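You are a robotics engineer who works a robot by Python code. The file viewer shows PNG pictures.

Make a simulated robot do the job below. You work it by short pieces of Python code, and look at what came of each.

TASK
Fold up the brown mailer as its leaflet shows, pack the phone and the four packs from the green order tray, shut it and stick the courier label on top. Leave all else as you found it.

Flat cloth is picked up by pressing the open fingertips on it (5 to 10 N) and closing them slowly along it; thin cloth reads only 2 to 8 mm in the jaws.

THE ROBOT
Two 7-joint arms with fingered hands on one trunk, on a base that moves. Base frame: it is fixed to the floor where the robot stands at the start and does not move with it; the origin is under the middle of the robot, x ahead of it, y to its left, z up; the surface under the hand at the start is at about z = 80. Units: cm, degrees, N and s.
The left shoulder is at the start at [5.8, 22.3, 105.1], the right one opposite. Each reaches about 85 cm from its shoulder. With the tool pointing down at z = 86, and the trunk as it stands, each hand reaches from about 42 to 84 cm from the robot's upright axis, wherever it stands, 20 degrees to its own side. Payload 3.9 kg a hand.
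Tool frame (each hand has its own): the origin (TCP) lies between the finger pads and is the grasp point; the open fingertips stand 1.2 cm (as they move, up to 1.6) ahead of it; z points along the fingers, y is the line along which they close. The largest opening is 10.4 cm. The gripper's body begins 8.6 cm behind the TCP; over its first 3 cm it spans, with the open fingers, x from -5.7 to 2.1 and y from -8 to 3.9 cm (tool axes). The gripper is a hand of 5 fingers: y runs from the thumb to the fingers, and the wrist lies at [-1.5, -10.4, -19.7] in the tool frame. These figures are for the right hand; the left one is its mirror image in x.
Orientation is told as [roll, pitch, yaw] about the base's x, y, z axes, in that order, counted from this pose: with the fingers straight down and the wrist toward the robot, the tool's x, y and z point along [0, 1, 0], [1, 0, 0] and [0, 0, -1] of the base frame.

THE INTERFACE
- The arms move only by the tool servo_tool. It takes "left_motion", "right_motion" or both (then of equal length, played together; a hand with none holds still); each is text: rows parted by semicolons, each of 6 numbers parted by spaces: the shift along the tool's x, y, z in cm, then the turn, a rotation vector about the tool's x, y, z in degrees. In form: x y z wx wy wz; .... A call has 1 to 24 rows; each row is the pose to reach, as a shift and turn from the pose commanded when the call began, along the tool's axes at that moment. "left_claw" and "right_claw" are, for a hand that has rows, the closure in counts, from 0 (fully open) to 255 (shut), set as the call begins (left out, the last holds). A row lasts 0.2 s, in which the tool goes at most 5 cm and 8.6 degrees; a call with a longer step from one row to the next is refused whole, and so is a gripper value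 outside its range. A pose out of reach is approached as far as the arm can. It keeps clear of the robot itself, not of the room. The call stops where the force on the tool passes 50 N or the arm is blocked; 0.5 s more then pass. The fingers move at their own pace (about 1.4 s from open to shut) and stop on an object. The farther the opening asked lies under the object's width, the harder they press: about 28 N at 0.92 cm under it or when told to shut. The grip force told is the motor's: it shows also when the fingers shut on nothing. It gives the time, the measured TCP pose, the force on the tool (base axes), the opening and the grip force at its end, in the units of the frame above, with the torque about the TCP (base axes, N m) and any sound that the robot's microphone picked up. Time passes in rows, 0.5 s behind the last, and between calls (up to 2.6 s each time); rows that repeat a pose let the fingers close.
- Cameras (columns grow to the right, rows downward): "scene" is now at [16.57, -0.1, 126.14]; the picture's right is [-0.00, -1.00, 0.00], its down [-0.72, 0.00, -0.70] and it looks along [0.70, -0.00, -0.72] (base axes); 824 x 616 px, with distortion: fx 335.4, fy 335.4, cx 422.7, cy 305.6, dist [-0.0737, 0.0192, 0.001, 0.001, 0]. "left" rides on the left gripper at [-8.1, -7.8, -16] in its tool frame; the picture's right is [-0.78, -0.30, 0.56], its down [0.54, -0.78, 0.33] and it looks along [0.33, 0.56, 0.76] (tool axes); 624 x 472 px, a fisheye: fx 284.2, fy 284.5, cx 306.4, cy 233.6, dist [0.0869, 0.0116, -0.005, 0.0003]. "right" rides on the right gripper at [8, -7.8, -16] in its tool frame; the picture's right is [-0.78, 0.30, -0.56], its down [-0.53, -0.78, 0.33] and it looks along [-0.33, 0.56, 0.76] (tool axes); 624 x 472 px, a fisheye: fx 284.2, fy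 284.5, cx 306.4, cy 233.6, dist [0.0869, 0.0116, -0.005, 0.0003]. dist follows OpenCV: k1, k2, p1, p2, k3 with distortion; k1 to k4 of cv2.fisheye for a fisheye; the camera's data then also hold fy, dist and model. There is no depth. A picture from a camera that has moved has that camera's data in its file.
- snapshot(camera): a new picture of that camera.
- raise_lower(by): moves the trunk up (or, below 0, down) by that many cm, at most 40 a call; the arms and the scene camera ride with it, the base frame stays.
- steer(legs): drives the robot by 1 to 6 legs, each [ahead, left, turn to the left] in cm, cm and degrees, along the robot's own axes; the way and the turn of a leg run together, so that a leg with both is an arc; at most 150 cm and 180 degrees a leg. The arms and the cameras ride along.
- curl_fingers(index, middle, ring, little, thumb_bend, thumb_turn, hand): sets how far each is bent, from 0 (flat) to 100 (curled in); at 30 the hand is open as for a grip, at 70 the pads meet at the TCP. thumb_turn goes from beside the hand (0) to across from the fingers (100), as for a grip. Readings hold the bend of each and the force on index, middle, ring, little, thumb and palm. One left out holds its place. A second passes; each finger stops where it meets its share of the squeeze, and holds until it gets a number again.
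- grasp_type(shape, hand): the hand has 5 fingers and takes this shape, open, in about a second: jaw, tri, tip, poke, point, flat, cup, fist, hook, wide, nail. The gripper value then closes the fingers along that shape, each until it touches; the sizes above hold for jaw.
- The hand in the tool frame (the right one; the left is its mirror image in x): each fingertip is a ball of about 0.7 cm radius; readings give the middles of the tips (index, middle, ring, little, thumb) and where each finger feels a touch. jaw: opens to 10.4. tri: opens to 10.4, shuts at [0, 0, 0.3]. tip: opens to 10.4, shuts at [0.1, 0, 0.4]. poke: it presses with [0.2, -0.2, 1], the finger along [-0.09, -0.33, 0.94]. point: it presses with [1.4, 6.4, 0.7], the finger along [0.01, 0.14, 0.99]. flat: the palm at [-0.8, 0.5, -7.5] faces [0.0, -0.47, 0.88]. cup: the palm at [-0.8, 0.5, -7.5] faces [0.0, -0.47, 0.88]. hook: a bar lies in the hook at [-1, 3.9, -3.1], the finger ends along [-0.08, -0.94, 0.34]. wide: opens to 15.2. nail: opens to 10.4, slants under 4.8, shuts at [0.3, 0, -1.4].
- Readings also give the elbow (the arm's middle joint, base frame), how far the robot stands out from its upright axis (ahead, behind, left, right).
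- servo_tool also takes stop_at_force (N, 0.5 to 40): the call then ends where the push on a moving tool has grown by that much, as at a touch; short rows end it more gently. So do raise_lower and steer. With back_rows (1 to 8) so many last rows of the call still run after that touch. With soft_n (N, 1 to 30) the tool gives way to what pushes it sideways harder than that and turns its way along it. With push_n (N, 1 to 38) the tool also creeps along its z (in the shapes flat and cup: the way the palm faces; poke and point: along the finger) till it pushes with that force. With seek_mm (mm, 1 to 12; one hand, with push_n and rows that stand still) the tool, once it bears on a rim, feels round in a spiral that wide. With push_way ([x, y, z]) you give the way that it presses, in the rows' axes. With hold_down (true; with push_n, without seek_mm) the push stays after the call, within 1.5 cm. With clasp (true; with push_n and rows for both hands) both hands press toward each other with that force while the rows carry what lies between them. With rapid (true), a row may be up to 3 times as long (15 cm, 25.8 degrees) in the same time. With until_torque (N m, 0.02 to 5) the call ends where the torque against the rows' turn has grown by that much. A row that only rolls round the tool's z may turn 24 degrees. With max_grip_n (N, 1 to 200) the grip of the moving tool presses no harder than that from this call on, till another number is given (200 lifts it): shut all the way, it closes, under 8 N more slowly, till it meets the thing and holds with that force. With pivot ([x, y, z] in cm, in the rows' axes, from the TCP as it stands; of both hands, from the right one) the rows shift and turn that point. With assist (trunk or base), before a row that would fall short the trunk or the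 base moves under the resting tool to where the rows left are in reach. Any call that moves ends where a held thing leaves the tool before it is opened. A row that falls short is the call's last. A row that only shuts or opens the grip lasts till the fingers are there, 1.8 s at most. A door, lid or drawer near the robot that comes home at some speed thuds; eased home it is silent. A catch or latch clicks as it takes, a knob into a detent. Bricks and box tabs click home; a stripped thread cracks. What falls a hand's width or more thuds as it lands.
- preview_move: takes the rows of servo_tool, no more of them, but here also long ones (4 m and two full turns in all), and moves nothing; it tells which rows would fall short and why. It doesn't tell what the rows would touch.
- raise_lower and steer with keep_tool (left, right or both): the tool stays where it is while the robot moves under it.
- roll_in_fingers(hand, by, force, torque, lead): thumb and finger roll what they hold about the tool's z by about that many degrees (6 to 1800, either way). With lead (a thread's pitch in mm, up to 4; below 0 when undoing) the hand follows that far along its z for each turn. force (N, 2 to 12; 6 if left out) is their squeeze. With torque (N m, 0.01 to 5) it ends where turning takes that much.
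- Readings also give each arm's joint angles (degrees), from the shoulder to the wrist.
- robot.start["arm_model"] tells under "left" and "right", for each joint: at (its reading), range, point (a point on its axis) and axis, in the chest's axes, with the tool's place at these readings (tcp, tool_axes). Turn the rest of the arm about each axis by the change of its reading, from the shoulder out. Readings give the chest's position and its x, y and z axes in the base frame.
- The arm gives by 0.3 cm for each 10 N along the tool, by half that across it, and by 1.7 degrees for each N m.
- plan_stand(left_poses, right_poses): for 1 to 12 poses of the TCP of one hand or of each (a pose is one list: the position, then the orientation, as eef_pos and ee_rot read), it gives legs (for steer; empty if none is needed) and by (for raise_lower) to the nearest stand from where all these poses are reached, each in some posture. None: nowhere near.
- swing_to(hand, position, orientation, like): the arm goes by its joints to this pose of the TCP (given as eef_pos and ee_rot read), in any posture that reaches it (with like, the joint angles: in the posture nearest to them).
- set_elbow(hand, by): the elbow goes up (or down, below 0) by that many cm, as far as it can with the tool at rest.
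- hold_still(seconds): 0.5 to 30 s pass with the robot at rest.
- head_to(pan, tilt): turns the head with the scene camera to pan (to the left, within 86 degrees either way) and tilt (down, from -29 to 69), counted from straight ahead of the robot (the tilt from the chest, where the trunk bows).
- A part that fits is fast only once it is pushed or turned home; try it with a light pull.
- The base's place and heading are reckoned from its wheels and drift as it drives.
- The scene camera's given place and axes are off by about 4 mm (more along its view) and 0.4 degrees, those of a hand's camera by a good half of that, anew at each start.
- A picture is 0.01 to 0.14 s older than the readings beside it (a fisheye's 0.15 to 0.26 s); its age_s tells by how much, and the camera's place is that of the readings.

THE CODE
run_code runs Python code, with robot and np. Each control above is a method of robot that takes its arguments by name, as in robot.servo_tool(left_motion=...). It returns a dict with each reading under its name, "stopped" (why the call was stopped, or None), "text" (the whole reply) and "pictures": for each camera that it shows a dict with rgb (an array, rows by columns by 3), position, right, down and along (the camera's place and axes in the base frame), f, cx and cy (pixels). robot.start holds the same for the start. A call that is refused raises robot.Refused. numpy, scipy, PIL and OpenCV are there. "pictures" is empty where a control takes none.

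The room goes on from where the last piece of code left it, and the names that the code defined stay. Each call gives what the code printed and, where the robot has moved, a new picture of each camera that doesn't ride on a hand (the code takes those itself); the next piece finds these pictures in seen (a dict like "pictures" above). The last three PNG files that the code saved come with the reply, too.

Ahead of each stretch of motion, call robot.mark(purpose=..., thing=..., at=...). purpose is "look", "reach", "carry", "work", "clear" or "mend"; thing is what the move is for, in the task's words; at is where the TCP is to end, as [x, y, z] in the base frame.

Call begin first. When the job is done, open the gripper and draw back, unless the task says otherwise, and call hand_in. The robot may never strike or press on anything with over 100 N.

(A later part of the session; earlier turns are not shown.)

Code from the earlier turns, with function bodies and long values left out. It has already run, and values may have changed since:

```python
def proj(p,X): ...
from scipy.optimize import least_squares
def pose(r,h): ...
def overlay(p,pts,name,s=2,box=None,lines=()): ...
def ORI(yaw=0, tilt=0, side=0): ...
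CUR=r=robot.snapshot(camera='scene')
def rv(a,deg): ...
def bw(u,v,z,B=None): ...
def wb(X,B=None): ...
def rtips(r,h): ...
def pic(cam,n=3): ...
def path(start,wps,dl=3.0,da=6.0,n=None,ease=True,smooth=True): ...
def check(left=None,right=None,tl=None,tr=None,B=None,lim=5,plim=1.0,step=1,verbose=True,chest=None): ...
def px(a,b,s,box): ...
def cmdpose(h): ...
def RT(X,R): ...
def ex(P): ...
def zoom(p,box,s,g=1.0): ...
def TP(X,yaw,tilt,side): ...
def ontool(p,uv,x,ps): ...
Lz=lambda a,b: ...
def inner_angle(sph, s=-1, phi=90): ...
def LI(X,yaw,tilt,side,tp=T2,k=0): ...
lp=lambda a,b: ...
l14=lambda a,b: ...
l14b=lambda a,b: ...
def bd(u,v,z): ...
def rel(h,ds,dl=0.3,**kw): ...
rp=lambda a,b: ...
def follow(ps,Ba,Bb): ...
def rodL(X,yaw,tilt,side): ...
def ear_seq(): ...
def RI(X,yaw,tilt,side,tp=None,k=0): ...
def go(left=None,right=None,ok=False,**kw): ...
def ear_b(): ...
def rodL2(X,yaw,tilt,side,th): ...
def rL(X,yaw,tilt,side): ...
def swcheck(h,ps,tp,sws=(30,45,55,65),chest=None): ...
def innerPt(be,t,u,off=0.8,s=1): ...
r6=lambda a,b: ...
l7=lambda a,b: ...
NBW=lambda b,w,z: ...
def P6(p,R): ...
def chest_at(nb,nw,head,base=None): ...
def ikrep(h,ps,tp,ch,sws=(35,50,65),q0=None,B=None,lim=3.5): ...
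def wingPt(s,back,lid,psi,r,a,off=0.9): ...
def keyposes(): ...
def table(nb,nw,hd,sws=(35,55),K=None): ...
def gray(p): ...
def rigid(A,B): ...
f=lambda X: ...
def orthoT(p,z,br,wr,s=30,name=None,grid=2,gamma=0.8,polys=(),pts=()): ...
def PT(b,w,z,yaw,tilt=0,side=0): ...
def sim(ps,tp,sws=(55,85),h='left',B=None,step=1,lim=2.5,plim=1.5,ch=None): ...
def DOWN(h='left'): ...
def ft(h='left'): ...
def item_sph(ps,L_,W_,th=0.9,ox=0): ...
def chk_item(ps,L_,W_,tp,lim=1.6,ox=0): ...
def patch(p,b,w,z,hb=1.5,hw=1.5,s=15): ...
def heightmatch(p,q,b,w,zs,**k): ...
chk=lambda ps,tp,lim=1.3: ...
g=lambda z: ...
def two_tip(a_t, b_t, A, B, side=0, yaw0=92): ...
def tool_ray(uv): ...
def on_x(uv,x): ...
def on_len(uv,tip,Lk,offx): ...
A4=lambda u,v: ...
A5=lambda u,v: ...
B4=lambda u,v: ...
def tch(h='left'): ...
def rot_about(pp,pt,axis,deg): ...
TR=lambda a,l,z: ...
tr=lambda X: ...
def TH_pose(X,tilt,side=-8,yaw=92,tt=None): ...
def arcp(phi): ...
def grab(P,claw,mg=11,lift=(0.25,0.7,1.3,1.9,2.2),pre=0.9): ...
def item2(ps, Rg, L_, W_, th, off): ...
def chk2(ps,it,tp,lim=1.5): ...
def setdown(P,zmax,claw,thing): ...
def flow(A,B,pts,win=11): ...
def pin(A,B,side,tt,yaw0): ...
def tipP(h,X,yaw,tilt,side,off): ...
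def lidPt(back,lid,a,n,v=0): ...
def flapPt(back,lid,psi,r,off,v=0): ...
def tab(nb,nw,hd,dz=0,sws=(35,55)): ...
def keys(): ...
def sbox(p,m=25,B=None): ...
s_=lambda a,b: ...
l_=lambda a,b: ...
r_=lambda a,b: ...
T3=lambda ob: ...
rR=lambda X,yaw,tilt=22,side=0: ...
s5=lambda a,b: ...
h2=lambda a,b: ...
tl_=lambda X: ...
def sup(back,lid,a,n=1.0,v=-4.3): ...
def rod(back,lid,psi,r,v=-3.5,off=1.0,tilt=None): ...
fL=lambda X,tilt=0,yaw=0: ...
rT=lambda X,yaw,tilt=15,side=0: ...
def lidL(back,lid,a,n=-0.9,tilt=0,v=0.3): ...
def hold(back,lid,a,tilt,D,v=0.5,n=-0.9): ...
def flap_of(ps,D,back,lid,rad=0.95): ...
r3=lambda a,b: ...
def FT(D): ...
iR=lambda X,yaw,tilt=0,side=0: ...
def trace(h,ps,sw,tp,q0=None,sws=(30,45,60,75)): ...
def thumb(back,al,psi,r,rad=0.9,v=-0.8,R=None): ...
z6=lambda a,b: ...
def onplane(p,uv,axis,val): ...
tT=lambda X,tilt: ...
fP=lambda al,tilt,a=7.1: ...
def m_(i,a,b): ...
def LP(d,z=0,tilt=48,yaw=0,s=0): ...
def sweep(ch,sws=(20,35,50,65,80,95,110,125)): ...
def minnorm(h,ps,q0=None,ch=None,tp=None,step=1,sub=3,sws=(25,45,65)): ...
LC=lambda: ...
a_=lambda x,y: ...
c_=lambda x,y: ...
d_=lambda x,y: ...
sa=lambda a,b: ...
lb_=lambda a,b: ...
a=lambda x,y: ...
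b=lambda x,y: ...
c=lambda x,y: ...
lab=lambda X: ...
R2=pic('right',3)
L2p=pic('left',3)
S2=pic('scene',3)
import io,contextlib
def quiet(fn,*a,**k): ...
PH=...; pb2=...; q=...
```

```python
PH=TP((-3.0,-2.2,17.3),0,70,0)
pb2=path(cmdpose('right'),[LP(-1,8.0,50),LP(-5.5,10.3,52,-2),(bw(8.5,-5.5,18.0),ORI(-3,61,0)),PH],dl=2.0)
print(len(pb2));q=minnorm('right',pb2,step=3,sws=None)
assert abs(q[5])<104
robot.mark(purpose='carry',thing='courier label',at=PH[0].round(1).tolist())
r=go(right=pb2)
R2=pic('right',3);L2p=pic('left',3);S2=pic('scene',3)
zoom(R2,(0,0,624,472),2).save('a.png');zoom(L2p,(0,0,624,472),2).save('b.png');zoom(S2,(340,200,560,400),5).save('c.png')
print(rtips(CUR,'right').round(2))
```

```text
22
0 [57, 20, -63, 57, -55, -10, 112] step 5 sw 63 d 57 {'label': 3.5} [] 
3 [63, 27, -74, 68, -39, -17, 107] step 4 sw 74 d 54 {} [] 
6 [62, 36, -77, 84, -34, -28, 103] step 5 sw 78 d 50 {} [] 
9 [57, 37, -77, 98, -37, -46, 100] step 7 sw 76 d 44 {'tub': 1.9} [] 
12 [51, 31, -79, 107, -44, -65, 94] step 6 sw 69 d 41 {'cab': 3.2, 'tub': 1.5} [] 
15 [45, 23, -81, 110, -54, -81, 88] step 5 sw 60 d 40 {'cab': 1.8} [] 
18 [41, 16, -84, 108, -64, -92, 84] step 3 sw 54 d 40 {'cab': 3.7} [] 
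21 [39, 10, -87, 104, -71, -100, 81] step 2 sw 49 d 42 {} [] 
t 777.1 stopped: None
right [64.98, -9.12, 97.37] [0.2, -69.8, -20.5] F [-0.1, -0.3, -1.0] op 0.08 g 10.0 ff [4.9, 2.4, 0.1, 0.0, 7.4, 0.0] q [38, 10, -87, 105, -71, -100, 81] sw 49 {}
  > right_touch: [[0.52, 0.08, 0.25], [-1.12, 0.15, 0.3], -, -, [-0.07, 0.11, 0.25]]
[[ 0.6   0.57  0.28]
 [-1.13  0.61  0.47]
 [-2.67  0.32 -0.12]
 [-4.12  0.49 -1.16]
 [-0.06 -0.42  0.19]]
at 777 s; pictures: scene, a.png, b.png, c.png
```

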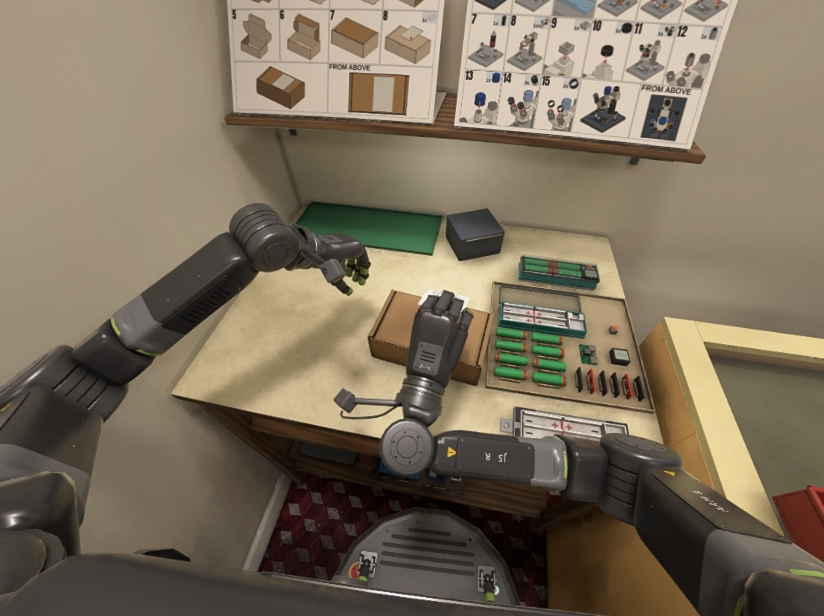

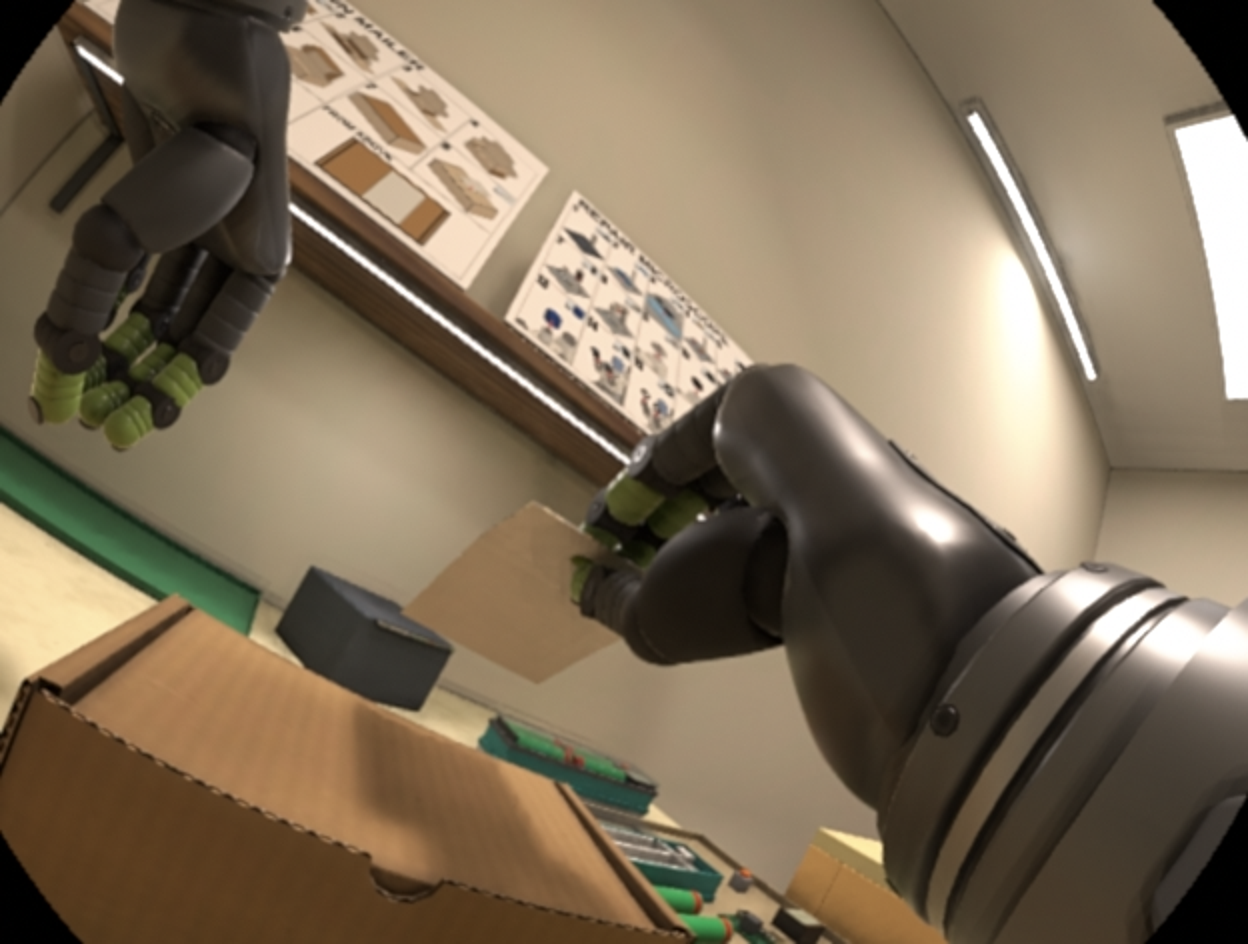

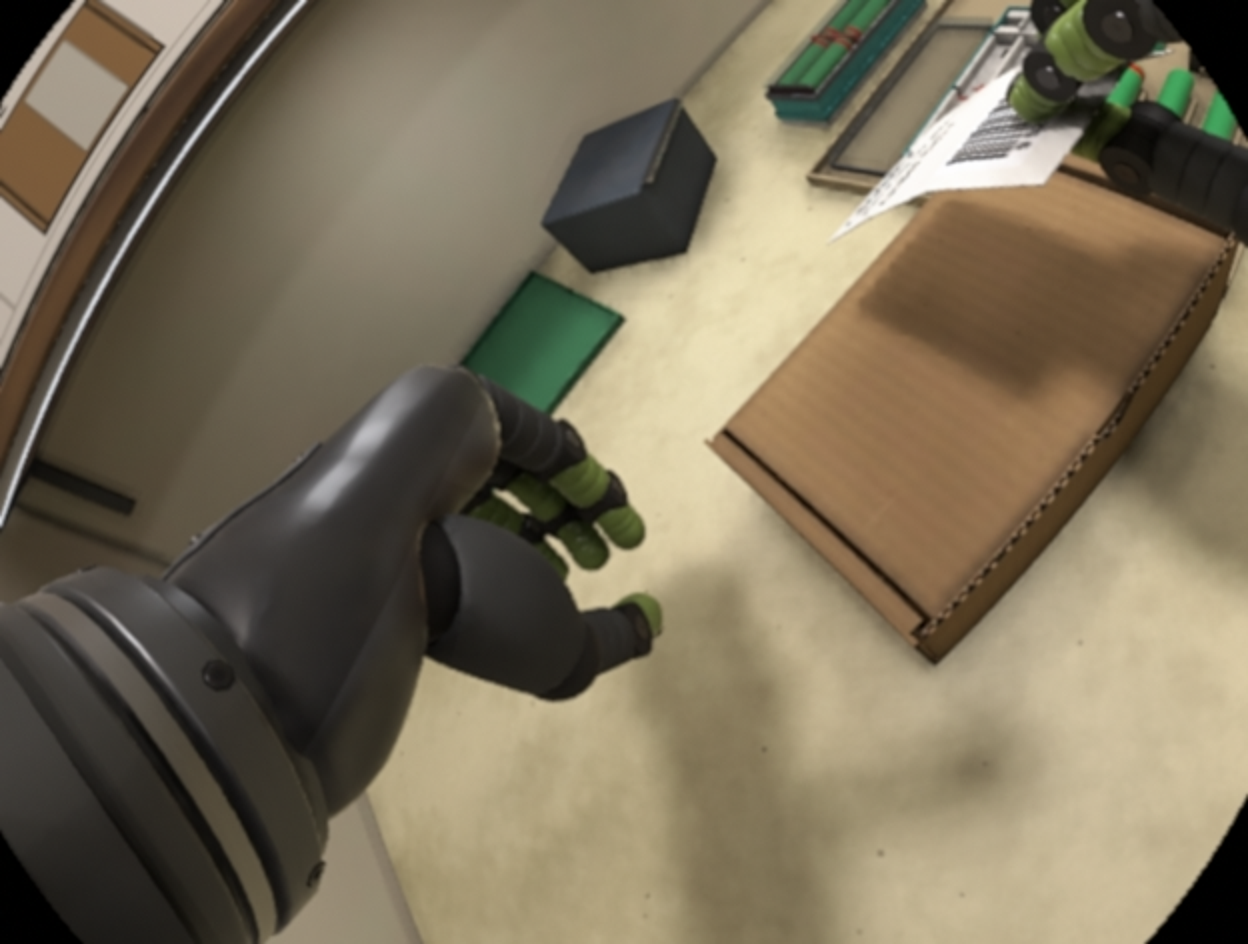

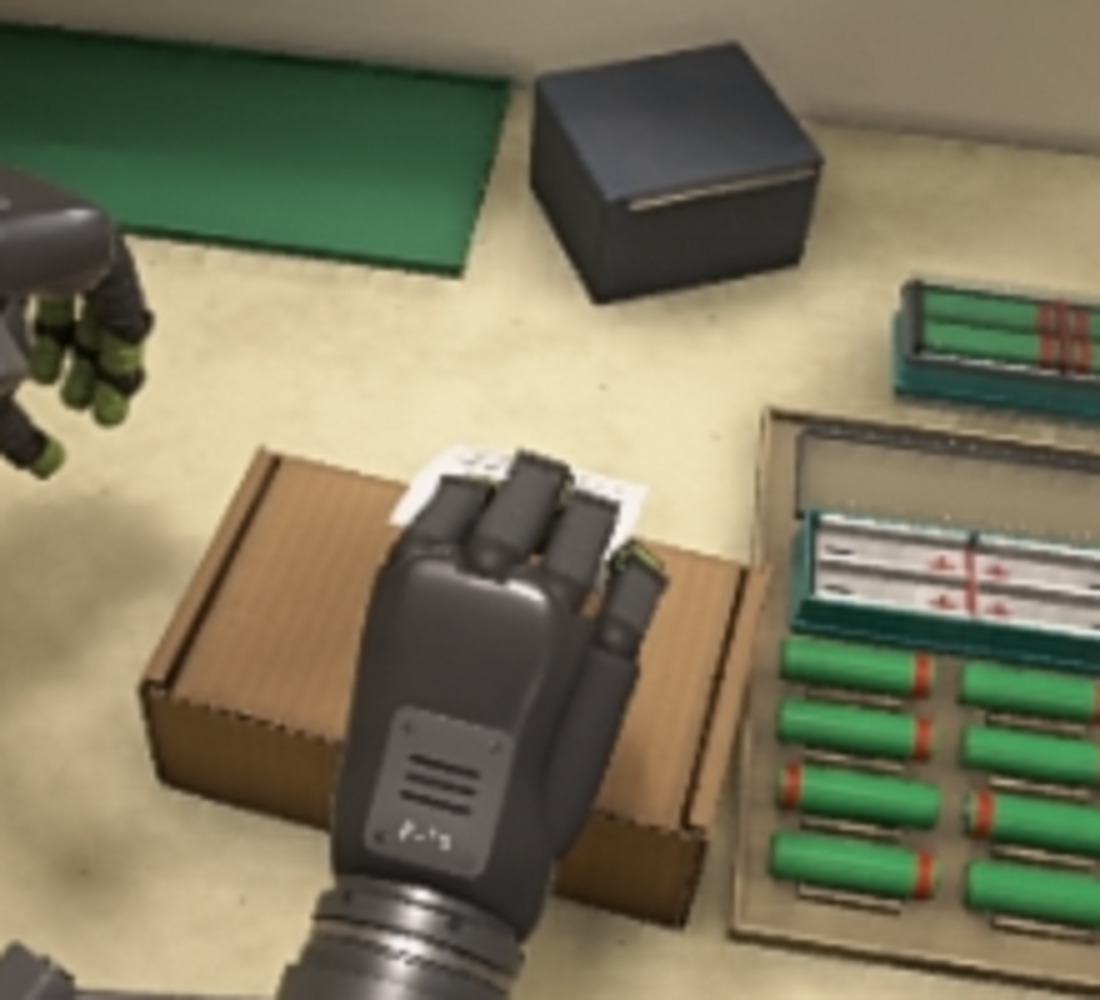

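```python
R2=pic('right',6);L2p=pic('left',6);S2=pic('scene',6)
zoom(R2,(190,230,330,355),9).save('a.png');zoom(L2p,(405,0,575,135),8).save('b.png');zoom(S2,(405,278,485,330),14).save('c.png')
```

```text
at 777 s; pictures: a.png, b.png, c.png
```

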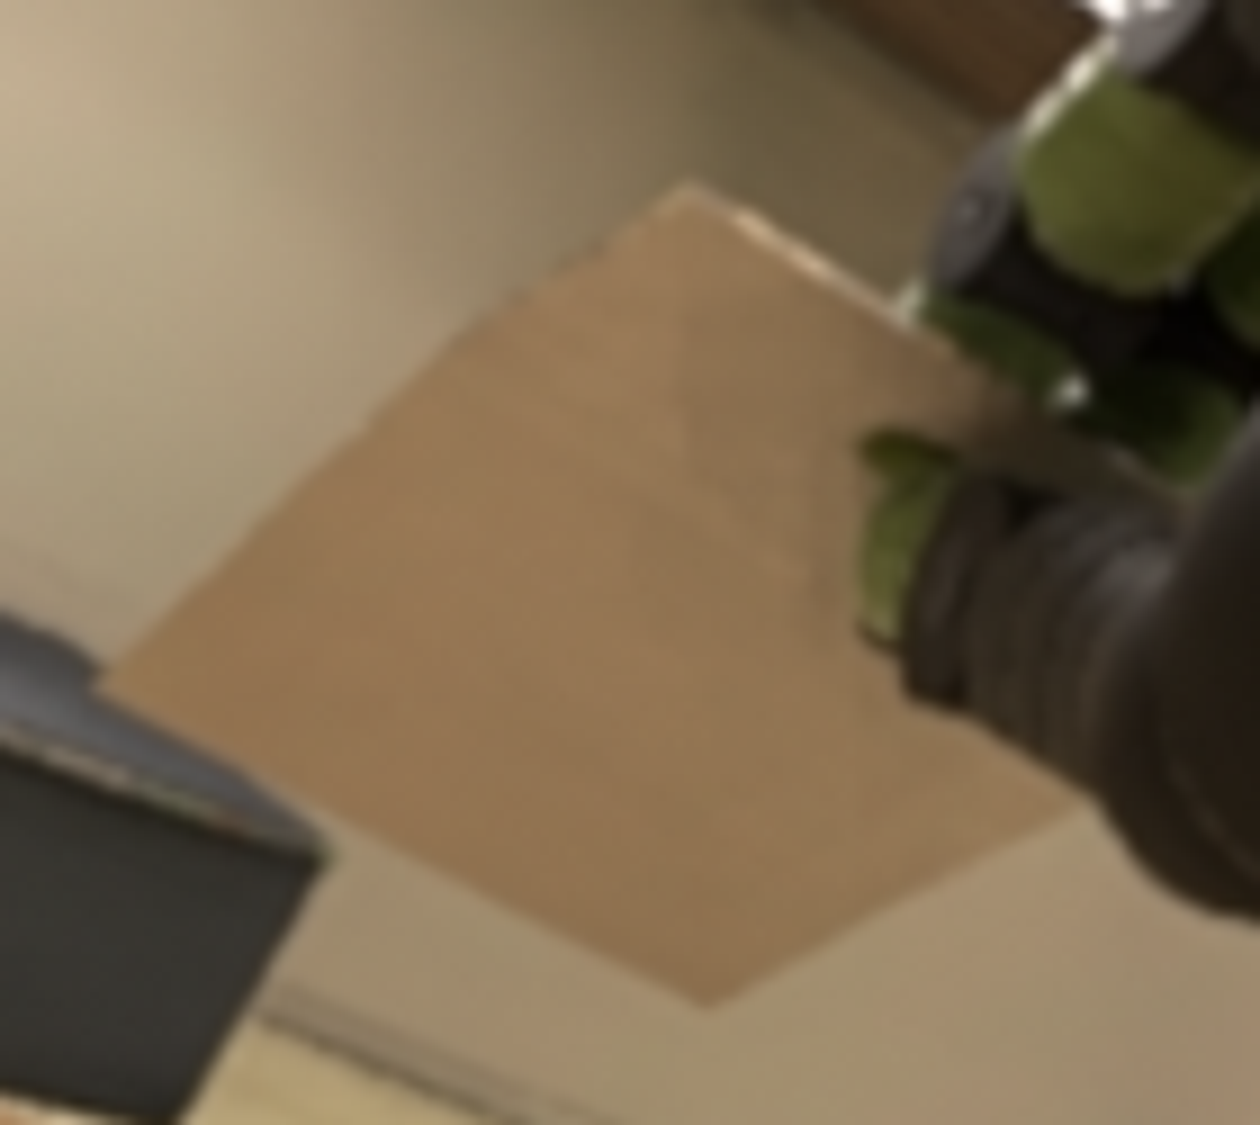

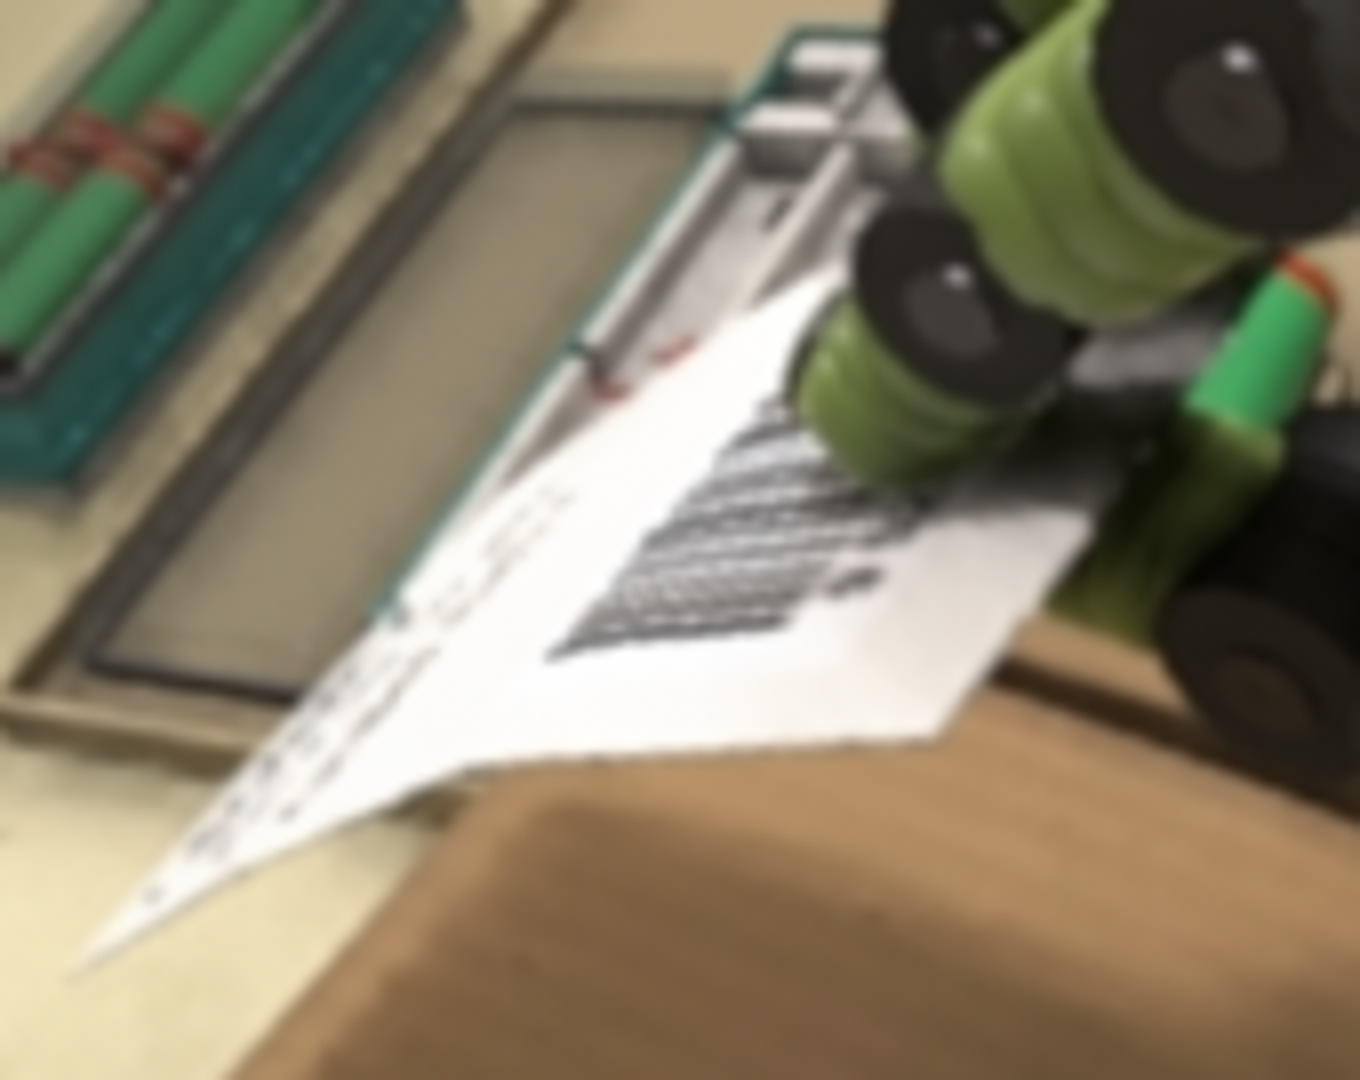

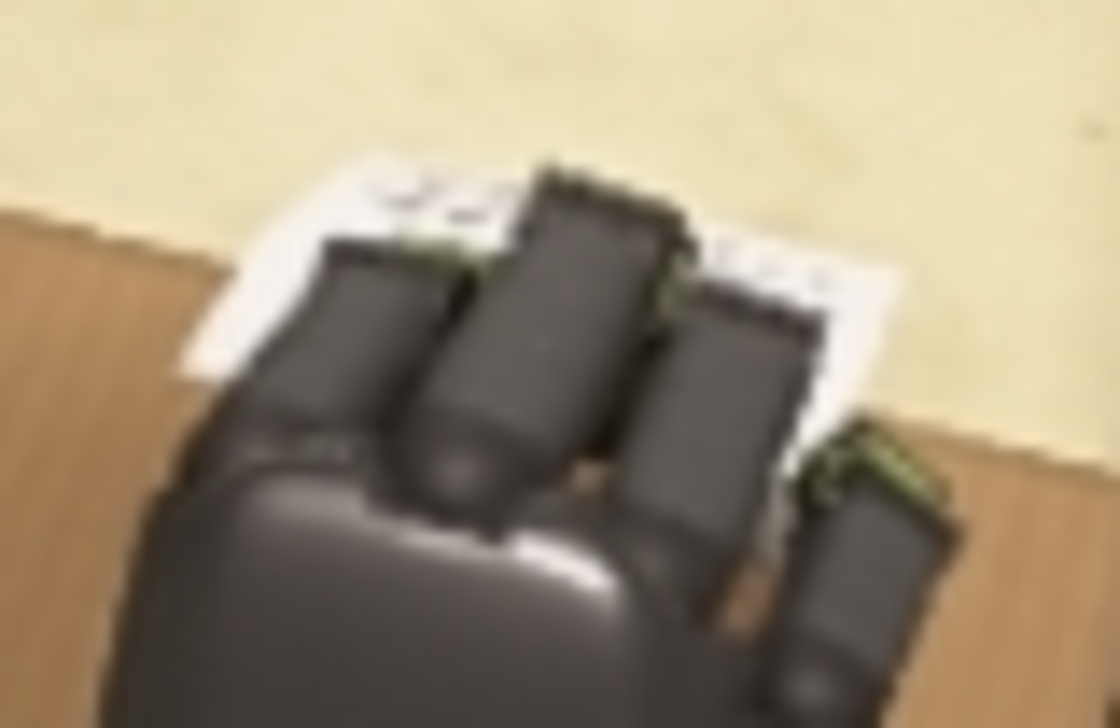

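```python
a=lambda x,y:px(x,y,9,(190,230));b=lambda x,y:px(x,y,8,(405,0));c=lambda x,y:px(x,y,14,(405,278))
OBS={'NL':[(R2,a(692,183)),(L2p,b(935,738)),(S2,c(180,375))],'H1L':[(R2,a(450,345)),(L2p,b(470,770))],'FL':[(R2,a(92,686)),(L2p,b(65,978)),(S2,c(358,150))],'FR':[(R2,a(708,1012)),(S2,c(905,268))]}
for k,ob in OBS.items():
    X,res=T3(ob);print(k,wb(X).round(2),np.round(res,2))
    if len(ob)==3:
        for i in range(3): print('     ',wb(T3(ob[:i]+ob[i+1:])[0]).round(2))
def labpts(v,Ls=3.8,W=3.8):
    # v: near-edge centre (box frame), yaw, roll, pitch1, bend2, bend3
    Rl=rv([0,0,1],v[3])@rv([1,0,0],v[4]);o=np.array(v[:3],float);out=[];ang=0
    s=Rl@[0,1,0];out.append([o+s*W,o-s*W])
    for k in range(3):
        ang+=v[5+k];o=o+Rl@(np.array([np.cos(np.radians(ang)),0,-np.sin(np.radians(ang))])*Ls);out.append([o+s*W,o-s*W])
    return np.array(out)
IDX={'NL':(0,0),'NR':(0,1),'H1L':(1,0),'H2L':(2,0),'FL':(3,0),'FR':(3,1),'H1R':(1,1),'H2R':(2,1)}
def fitlab(OBS,v0):
    def f_(v):
        Q=labpts(v);return np.r_[np.concatenate([proj(p,bw(*Q[IDX[k]]))[0]-uv for k,ob in OBS.items() for p,uv in ob]),(v[7]-v0[7])*.05]
    s=least_squares(f_,v0,loss='soft_l1');print(s.x.round(2),s.fun.round(1));Q=labpts(s.x);print(Q.round(2).reshape(4,6));return s.x
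def showlab(p,v,name,s,box):
    Q=labpts(v);W_=np.array([[bw(*x) for x in row] for row in Q]);overlay(p,[],name,s,box,[W_[:,0],W_[:,1]]+list(W_))
VL=fitlab(OBS,[-4,-2,18,0,0,25,10,3])
showlab(R2,VL,'a.png',7,(190,230,350,365));showlab(L2p,VL,'b.png',6,(405,0,595,135));showlab(S2,VL,'c.png',12,(405,278,485,330))
print('tcp',wb(pose(CUR,'right')[0]).round(2))
```

```text
NL [-4.48  1.45 18.06] [0.15 0.06 0.14]
      [-4.46  1.34 17.99]
      [-4.5   1.47 18.03]
      [-4.49  1.53 18.13]
H1L [-0.87  1.61 16.55] [0.1 0.1]
FL [ 4.85  1.87 12.07] [0.04 0.08 0.04]
      [ 4.77  1.87 12.18]
      [ 4.83  1.89 12.04]
      [ 4.95  1.83 12.05]
FR [ 5.19 -5.7  11.85] [0.06 0.06]
[-4.35 -2.33 18.06  1.72  1.04 23.12  6.95 15.49] [ 2.   0.6 -0.7  0.4 -0.6 -1.   2.4 -0.8  0.3  0.9  0.1  0.1 -0.6  0.9
  0.4 -0.4  0.7  0.3  0.  -0.3  0.6]
[[-4.46  1.46 18.13 -4.23 -6.13 17.99]
 [-0.97  1.6  16.63 -0.74 -6.   16.5 ]
 [ 2.32  1.73 14.73  2.55 -5.87 14.59]
 [ 4.98  1.86 12.02  5.2  -5.74 11.88]]
tcp [-2.93 -2.09 17.37]
at 777 s; pictures: a.png, b.png, c.png
```

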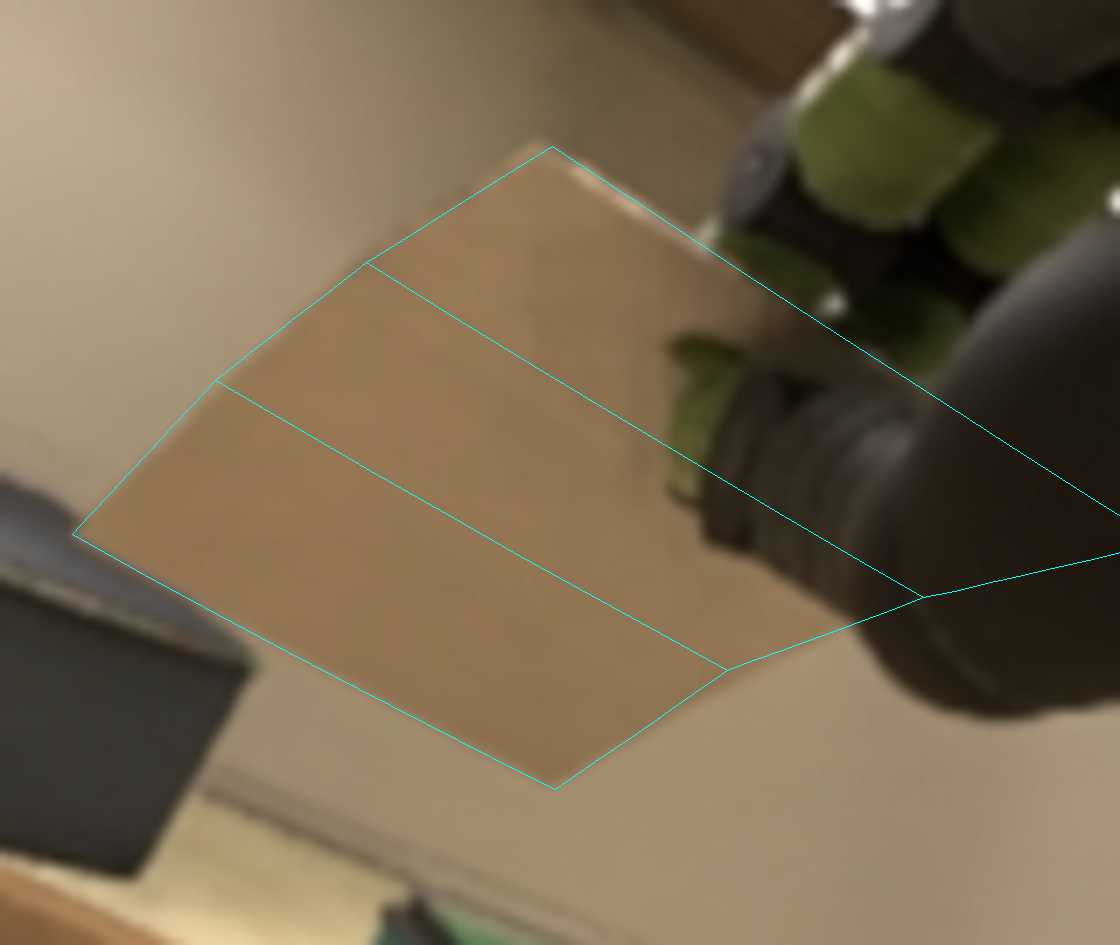

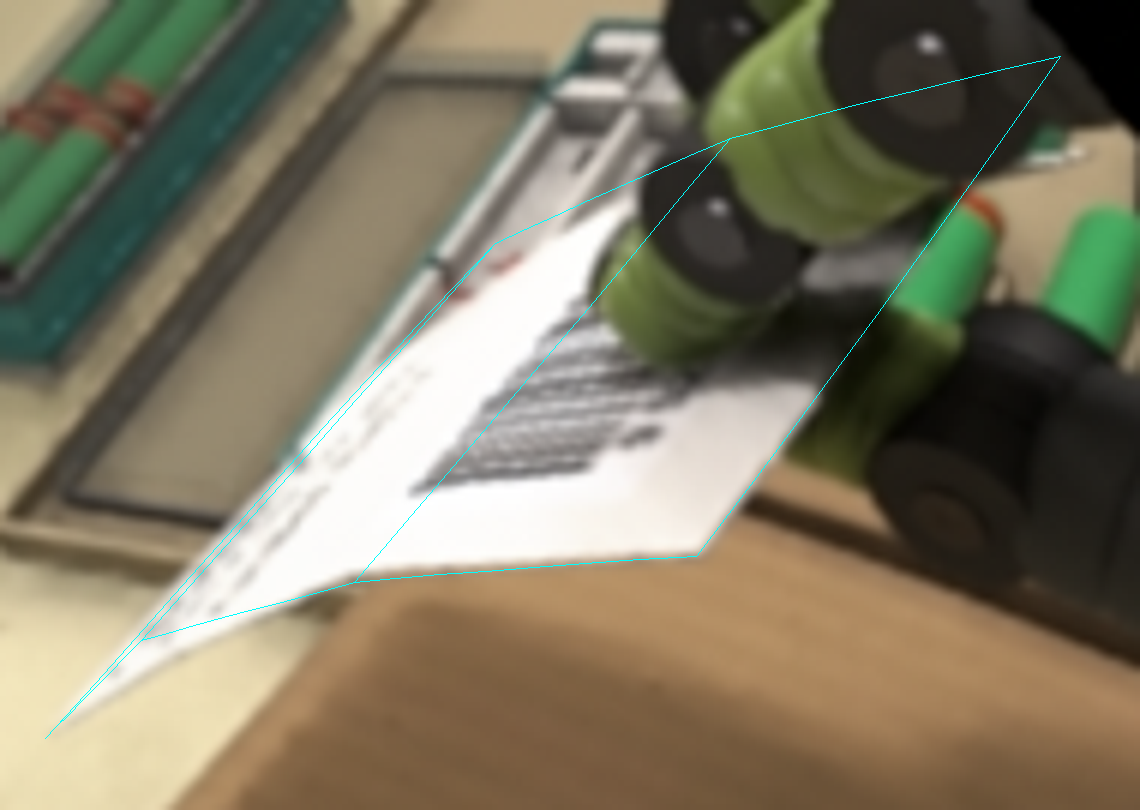

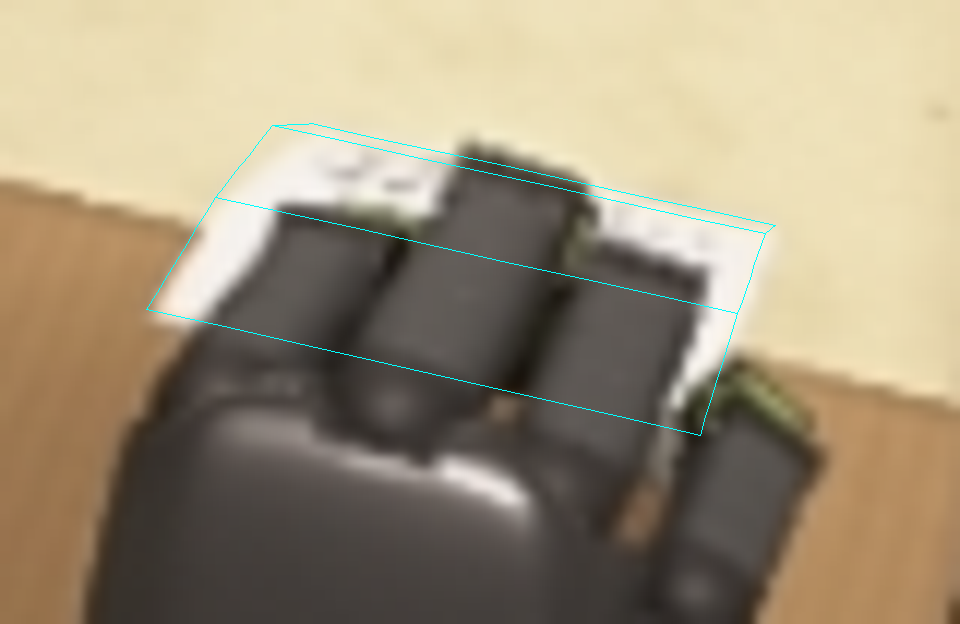

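```python
from scipy.optimize import brentq,fsolve
lidz=lambda u:7.1+u*0.047
def shape(z,tilt,k=0.467):
    s1=93.1-tilt;h1=np.array([2.25*np.cos(np.radians(s1)),z-2.25*np.sin(np.radians(s1))+0.07]);L=3.8
    def conf(Rr):
        s2,s3=s1+5,s1+5
        for _ in range(60):
            c2,c3=np.cos(np.radians([s2,s3]))
            t1=(L*c2/2+L*c2+L*c3/2-Rr*L*(c2+c3))/k;t2=(L*c3/2-Rr*L*c3)/k
            s2=.5*s2+.5*(s1+t1);s3=.5*s3+.5*(s1+t1+t2)
        h2_=h1+L*np.array([np.cos(np.radians(s2)),-np.sin(np.radians(s2))]);e=h2_+L*np.array([np.cos(np.radians(s3)),-np.sin(np.radians(s3))])
        return h2_,e,s2,s3
    h2_,e,s2,s3=conf(0)
    if e[1]<lidz(5.8): h2_,e,s2,s3=conf(brentq(lambda Rr:conf(Rr)[1][1]-lidz(5.8),0,4))
    return h1,h2_,e,s2,s3
print('now',[np.round(x,2) for x in shape(17.37,70)],' measured far edge offset 8.02, 11.95')
for z,t in [(13.5,70),(12.8,70),(12,70),(11,69),(10.3,67),(9.7,65),(9.2,62)]:
    print(z,t,[np.round(x,2) for x in shape(z,t)])
print('left now',wb(pose(CUR,'left')[0]).round(1),rtips(CUR,'left').round(2).tolist())
OFFL=(-0.22,1.52,1.25)
for yw,tl in [(-20,0),(-35,0),(-50,0),(-35,-8),(-50,-8),(-65,0)]:
    PLh=tipP('left',(3.9,-1.0,13.0),yw,tl,0,OFFL)
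    pl=path(cmdpose('left'),[PLh,tipP('left',(3.9,-2.0,7.3),yw,tl,0,OFFL)],dl=2.0)
    print(yw,tl);minnorm('left',pl,step=4,sws=None)
```

```text
now [array([ 2.07, 16.56]), array([ 5.14, 14.32]), array([ 8.08, 11.91]), np.float64(36.11), np.float64(39.26)]  measured far edge offset 8.02, 11.95
13.5 70 [array([ 2.07, 12.69]), array([ 5.14, 10.45]), array([8.08, 8.04]), np.float64(36.11), np.float64(39.26)]
12.8 70 [array([ 2.07, 11.99]), array([5.15, 9.76]), array([8.1 , 7.37]), np.float64(35.89), np.float64(38.92)]
12 70 [array([ 2.07, 11.19]), array([5.36, 9.28]), array([8.64, 7.37]), np.float64(30.13), np.float64(30.13)]
11 69 [array([ 2.05, 10.15]), array([5.54, 8.64]), array([9.12, 7.37]), np.float64(23.5), np.float64(19.42)]
10.3 67 [array([2.02, 9.38]), array([5.61, 8.14]), array([9.33, 7.37]), np.float64(19.09), np.float64(11.61)]
9.7 65 [array([1.98, 8.71]), array([5.65, 7.7 ]), array([9.43, 7.37]), np.float64(15.4), np.float64(4.96)]
9.2 62 [array([1.93, 8.11]), array([5.64, 7.3 ]), array([9.44, 7.37]), np.float64(12.34), np.float64(-1.16)]
left now [ 0.6 15.8 13. ] [[0.64, 1.52, 0.35], [-1.09, 1.52, 0.38], [-2.76, 1.61, 0.03], [-4.33, 1.72, -1.23], [0.04, -1.61, 0.3]]
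-20 0
0 [50, 45, -47, 108, 51, -68, 20] step 2 sw 61 d 40 {'wallL': 2.9} [] 
4 [55, 33, -52, 107, 45, -76, 27] step 3 sw 57 d 41 {} [] 
8 [58, 23, -56, 103, 42, -81, 31] step 2 sw 55 d 42 {} [] 
12 [55, 22, -59, 100, 38, -77, 31] step 2 sw 55 d 44 {} [] 
13 [53, 22, -59, 99, 37, -75, 31] step 2 sw 55 d 44 {} [] 
-35 0
0 [50, 45, -47, 108, 52, -68, 19] step 2 sw 62 d 41 {'wallL': 2.9} [] 
4 [55, 34, -52, 105, 50, -73, 19] step 3 sw 58 d 41 {} [] 
8 [59, 25, -55, 99, 53, -75, 14] step 2 sw 56 d 44 {} [] 
12 [56, 24, -58, 97, 51, -71, 12] step 2 sw 56 d 45 {} [] 
13 [55, 24, -59, 96, 50, -69, 12] step 2 sw 56 d 45 {} [] 
-50 0
0 [50, 45, -47, 107, 53, -68, 18] step 2 sw 62 d 41 {'wallL': 2.8} [] 
4 [56, 35, -52, 103, 56, -71, 11] step 3 sw 58 d 42 {} [] 
8 [61, 26, -55, 94, 65, -73, -5] step 4 sw 57 d 46 {} [] 
12 [58, 24, -57, 91, 64, -69, -8] step 2 sw 57 d 47 {} [] 
13 [57, 24, -58, 90, 63, -67, -9] step 1 sw 57 d 47 {} [] 
-35 -8
0 [51, 45, -47, 107, 52, -69, 19] step 2 sw 61 d 41 {'wallL': 3.0} [] 
4 [58, 33, -53, 103, 52, -77, 19] step 3 sw 58 d 42 {} [] 
8 [64, 21, -57, 93, 56, -82, 13] step 2 sw 57 d 46 {} [] 
12 [60, 20, -60, 90, 54, -78, 12] step 2 sw 57 d 47 {} [] 
13 [59, 20, -60, 90, 53, -77, 11] step 2 sw 57 d 47 {} [] 
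-50 -8
0 [51, 45, -47, 107, 53, -68, 18] step 2 sw 62 d 41 {'wallL': 2.9} [] 
4 [58, 33, -53, 101, 57, -75, 11] step 3 sw 58 d 43 {} [] 
8 [65, 22, -57, 89, 65, -80, -4] step 4 sw 58 d 48 {} [] 
12 [62, 20, -60, 86, 63, -76, -7] step 2 sw 58 d 49 {} [] 
13 [61, 20, -60, 85, 63, -75, -8] step 1 sw 58 d 49 {} [] 
-65 0
0 [50, 45, -47, 107, 54, -67, 16] step 3 sw 62 d 41 {'wallL': 2.8} [] 
4 [57, 35, -52, 100, 62, -70, 2] step 5 sw 59 d 43 {} [] 
8 [63, 25, -55, 87, 76, -74, -24] step 7 sw 57 d 49 {} [] 
12 [60, 22, -57, 83, 75, -71, -29] step 1 sw 57 d 50 {} [] 
13 [59, 22, -57, 82, 75, -70, -30] step 1 sw 57 d 50 {} []
at 777 s; pictures: none, as the robot has not moved
```

```python
UF=5.75;VR=-1.87
def RP(z,t): return TP((UF-shape(z,t)[2][0]+0.04,VR,z),-2,t,0)
R_a=RP(13.6,70);R_z=RP(9.7,65)
pr=path(cmdpose('right'),[R_a,RP(12.8,70),RP(12,70),RP(11,69),RP(10.3,67),R_z],n=10)
q=minnorm('right',pr,step=3,sws=None)
for yw,tl in [(-35,0),(-50,0),(-50,-6),(-65,0)]:
    PLh=tipP('left',(4.3,-1.5,13.0),yw,tl,0,OFFL)
    pl=path(cmdpose('left'),[PLh,tipP('left',(4.3,-2.6,7.3),yw,tl,0,OFFL)],n=10)
    print(yw,tl);check(left=pl,right=pr,plim=0,lim=2.5,step=2)
    p,R=pl[-1];print([wb(p+R@t).round(1).tolist() for t in rtips(CUR,'left')*[-1,1,1]])
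```

```text
0 [38, 9, -87, 103, -71, -99, 82] step 2 sw 49 d 42 {} [] 
3 [37, 8, -87, 97, -72, -100, 86] step 2 sw 48 d 45 {} [] 
6 [34, 7, -89, 93, -73, -101, 90] step 1 sw 47 d 46 {} [] 
9 [33, 7, -88, 94, -70, -100, 89] step 1 sw 45 d 46 {} [] 
-35 0
0  l:[74.1  4.1 93.3] {} r:[65.2 -9.1 96.8] {} pair 9.1
2  l:[72.9 -1.4 93.9] {} r:[65.5 -9.1 95.3] {} pair 8.0
4  l:[71.7 -7.1 94.2] {} r:[65.7 -9.1 93.1] {} pair 3.7
6  l:[ 70.9 -10.   94.2] {} r:[64.7 -8.8 91.1] {} pair 3.5
8  l:[ 70.6 -10.9  90.6] {} r:[64.4 -8.7 90. ] {} pair 2.6
9  l:[ 70.5 -11.   88.6] {} r:[64.4 -8.7 89.7] {} pair 2.1
[[3.8, -3.3, 8.2], [4.8, -1.9, 8.2], [5.8, -0.6, 8.5], [6.8, 0.7, 9.8], [1.6, -1.0, 8.2]]
-50 0
0  l:[74.1  4.2 93.3] {} r:[65.2 -9.1 96.8] {} pair 9.3
2  l:[73.1 -1.2 93.9] {} r:[65.5 -9.1 95.3] {} pair 8.1
4  l:[72.  -6.9 94.2] {} r:[65.7 -9.1 93.1] {} pair 4.4
6  l:[71.2 -9.8 94.2] {} r:[64.7 -8.8 91.1] {} pair 4.3
8  l:[ 70.9 -10.7  90.6] {} r:[64.4 -8.7 90. ] {} pair 3.6
9  l:[ 70.9 -10.8  88.6] {} r:[64.4 -8.7 89.7] {} pair 3.1
[[3.6, -3.2, 8.2], [5.0, -2.0, 8.2], [6.3, -1.0, 8.5], [7.6, -0.1, 9.8], [2.1, -0.4, 8.2]]
-50 -6
0  l:[74.1  4.2 93.3] {} r:[65.2 -9.1 96.8] {} pair 9.3
2  l:[73.1 -1.2 94. ] {} r:[65.5 -9.1 95.3] {} pair 8.2
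4  l:[72.  -6.9 94.3] {} r:[65.7 -9.1 93.1] {} pair 4.4
6  l:[71.3 -9.9 94.4] {} r:[64.7 -8.8 91.1] {} pair 4.4
8  l:[ 71.  -10.8  90.8] {} r:[64.4 -8.7 90. ] {} pair 3.7
9  l:[ 70.9 -10.9  88.7] {} r:[64.4 -8.7 89.7] {} pair 3.4
[[3.7, -3.2, 8.2], [5.0, -2.1, 8.2], [6.4, -1.1, 8.5], [7.7, -0.3, 9.7], [2.2, -0.5, 8.6]]
-65 0
0  l:[74.2  4.4 93.2] {} r:[65.2 -9.1 96.8] {} pair 9.6
2  l:[73.4 -0.5 93.8] {} r:[65.5 -9.1 95.3] {} pair 8.6
4  l:[72.5 -5.8 94.2] {} r:[65.7 -9.1 93.1] {} pair 5.0
6  l:[71.8 -9.1 94.2] {} r:[64.7 -8.8 91.1] {} pair 5.2
8  l:[ 71.4 -10.4  91.2] {} r:[64.4 -8.7 90. ] {} pair 4.6
9  l:[ 71.2 -10.6  88.5] {} r:[64.4 -8.7 89.7] {} pair 4.3
[[3.5, -3.0, 8.2], [5.1, -2.2, 8.2], [6.6, -1.6, 8.5], [8.1, -1.0, 9.8], [2.7, 0.1, 8.2]]
at 777 s; pictures: none, as the robot has not moved
```

```python
PLh=tipP('left',(4.3,1.5,13.3),-50,0,0,OFFL)
pl=path(cmdpose('left'),[PLh],n=9);pr=path(cmdpose('right'),[R_a],n=9)
minnorm('left',pl,step=4,sws=None);minnorm('right',pr,step=4,sws=None)
robot.mark(purpose='carry',thing='courier label',at=R_z[0].round(1).tolist())
r=go(left=pl,right=pr)
R3=pic('right',5);L3p=pic('left',5);S3=pic('scene',5)
zoom(R3,(0,130,400,472),3).save('a.png');zoom(L3p,(250,100,624,400),3.5).save('b.png');zoom(S3,(360,260,510,390),8).save('c.png')
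print('tcp',wb(pose(CUR,'right')[0]).round(2))
```

```text
0 [50, 46, -47, 107, 54, -67, 16] step 3 sw 62 d 41 {'wallL': 2.5} [] 
4 [57, 37, -51, 100, 62, -70, 2] step 4 sw 59 d 44 {} [] 
8 [62, 28, -54, 92, 69, -73, -10] step 2 sw 57 d 47 {} [] 
0 [38, 9, -87, 104, -71, -99, 81] step 1 sw 49 d 42 {} [] 
4 [37, 9, -87, 100, -71, -100, 84] step 1 sw 48 d 44 {} [] 
8 [37, 8, -87, 96, -72, -100, 87] step 1 sw 48 d 45 {} [] 
t 779.5 stopped: None
left [72.44, -6.86, 94.69] [-0.2, 0.2, -70.1] F [-0.5, 0.1, -0.4] op 1.81 g 0.1 ff [0.0, 0.0, 0.1, 0.1, 0.0, 0.0] q [62, 28, -54, 92, 69, -74, -10] sw 57 {}
right [65.54, -9.32, 93.56] [-0.2, -70.2, -22.3] F [0.7, -0.5, -0.8] op 0.08 g 9.7 ff [4.8, 2.6, 0.0, 0.0, 7.6, 0.0] q [36, 8, -87, 97, -73, -100, 86] sw 47 {}
  > right_touch: [[0.51, 0.09, 0.22], [-1.12, 0.1, 0.32], -, -, [-0.13, 0.12, 0.17]]
tcp [-2.34 -2.09 13.56]
at 779 s; pictures: scene, a.png, b.png, c.png
```

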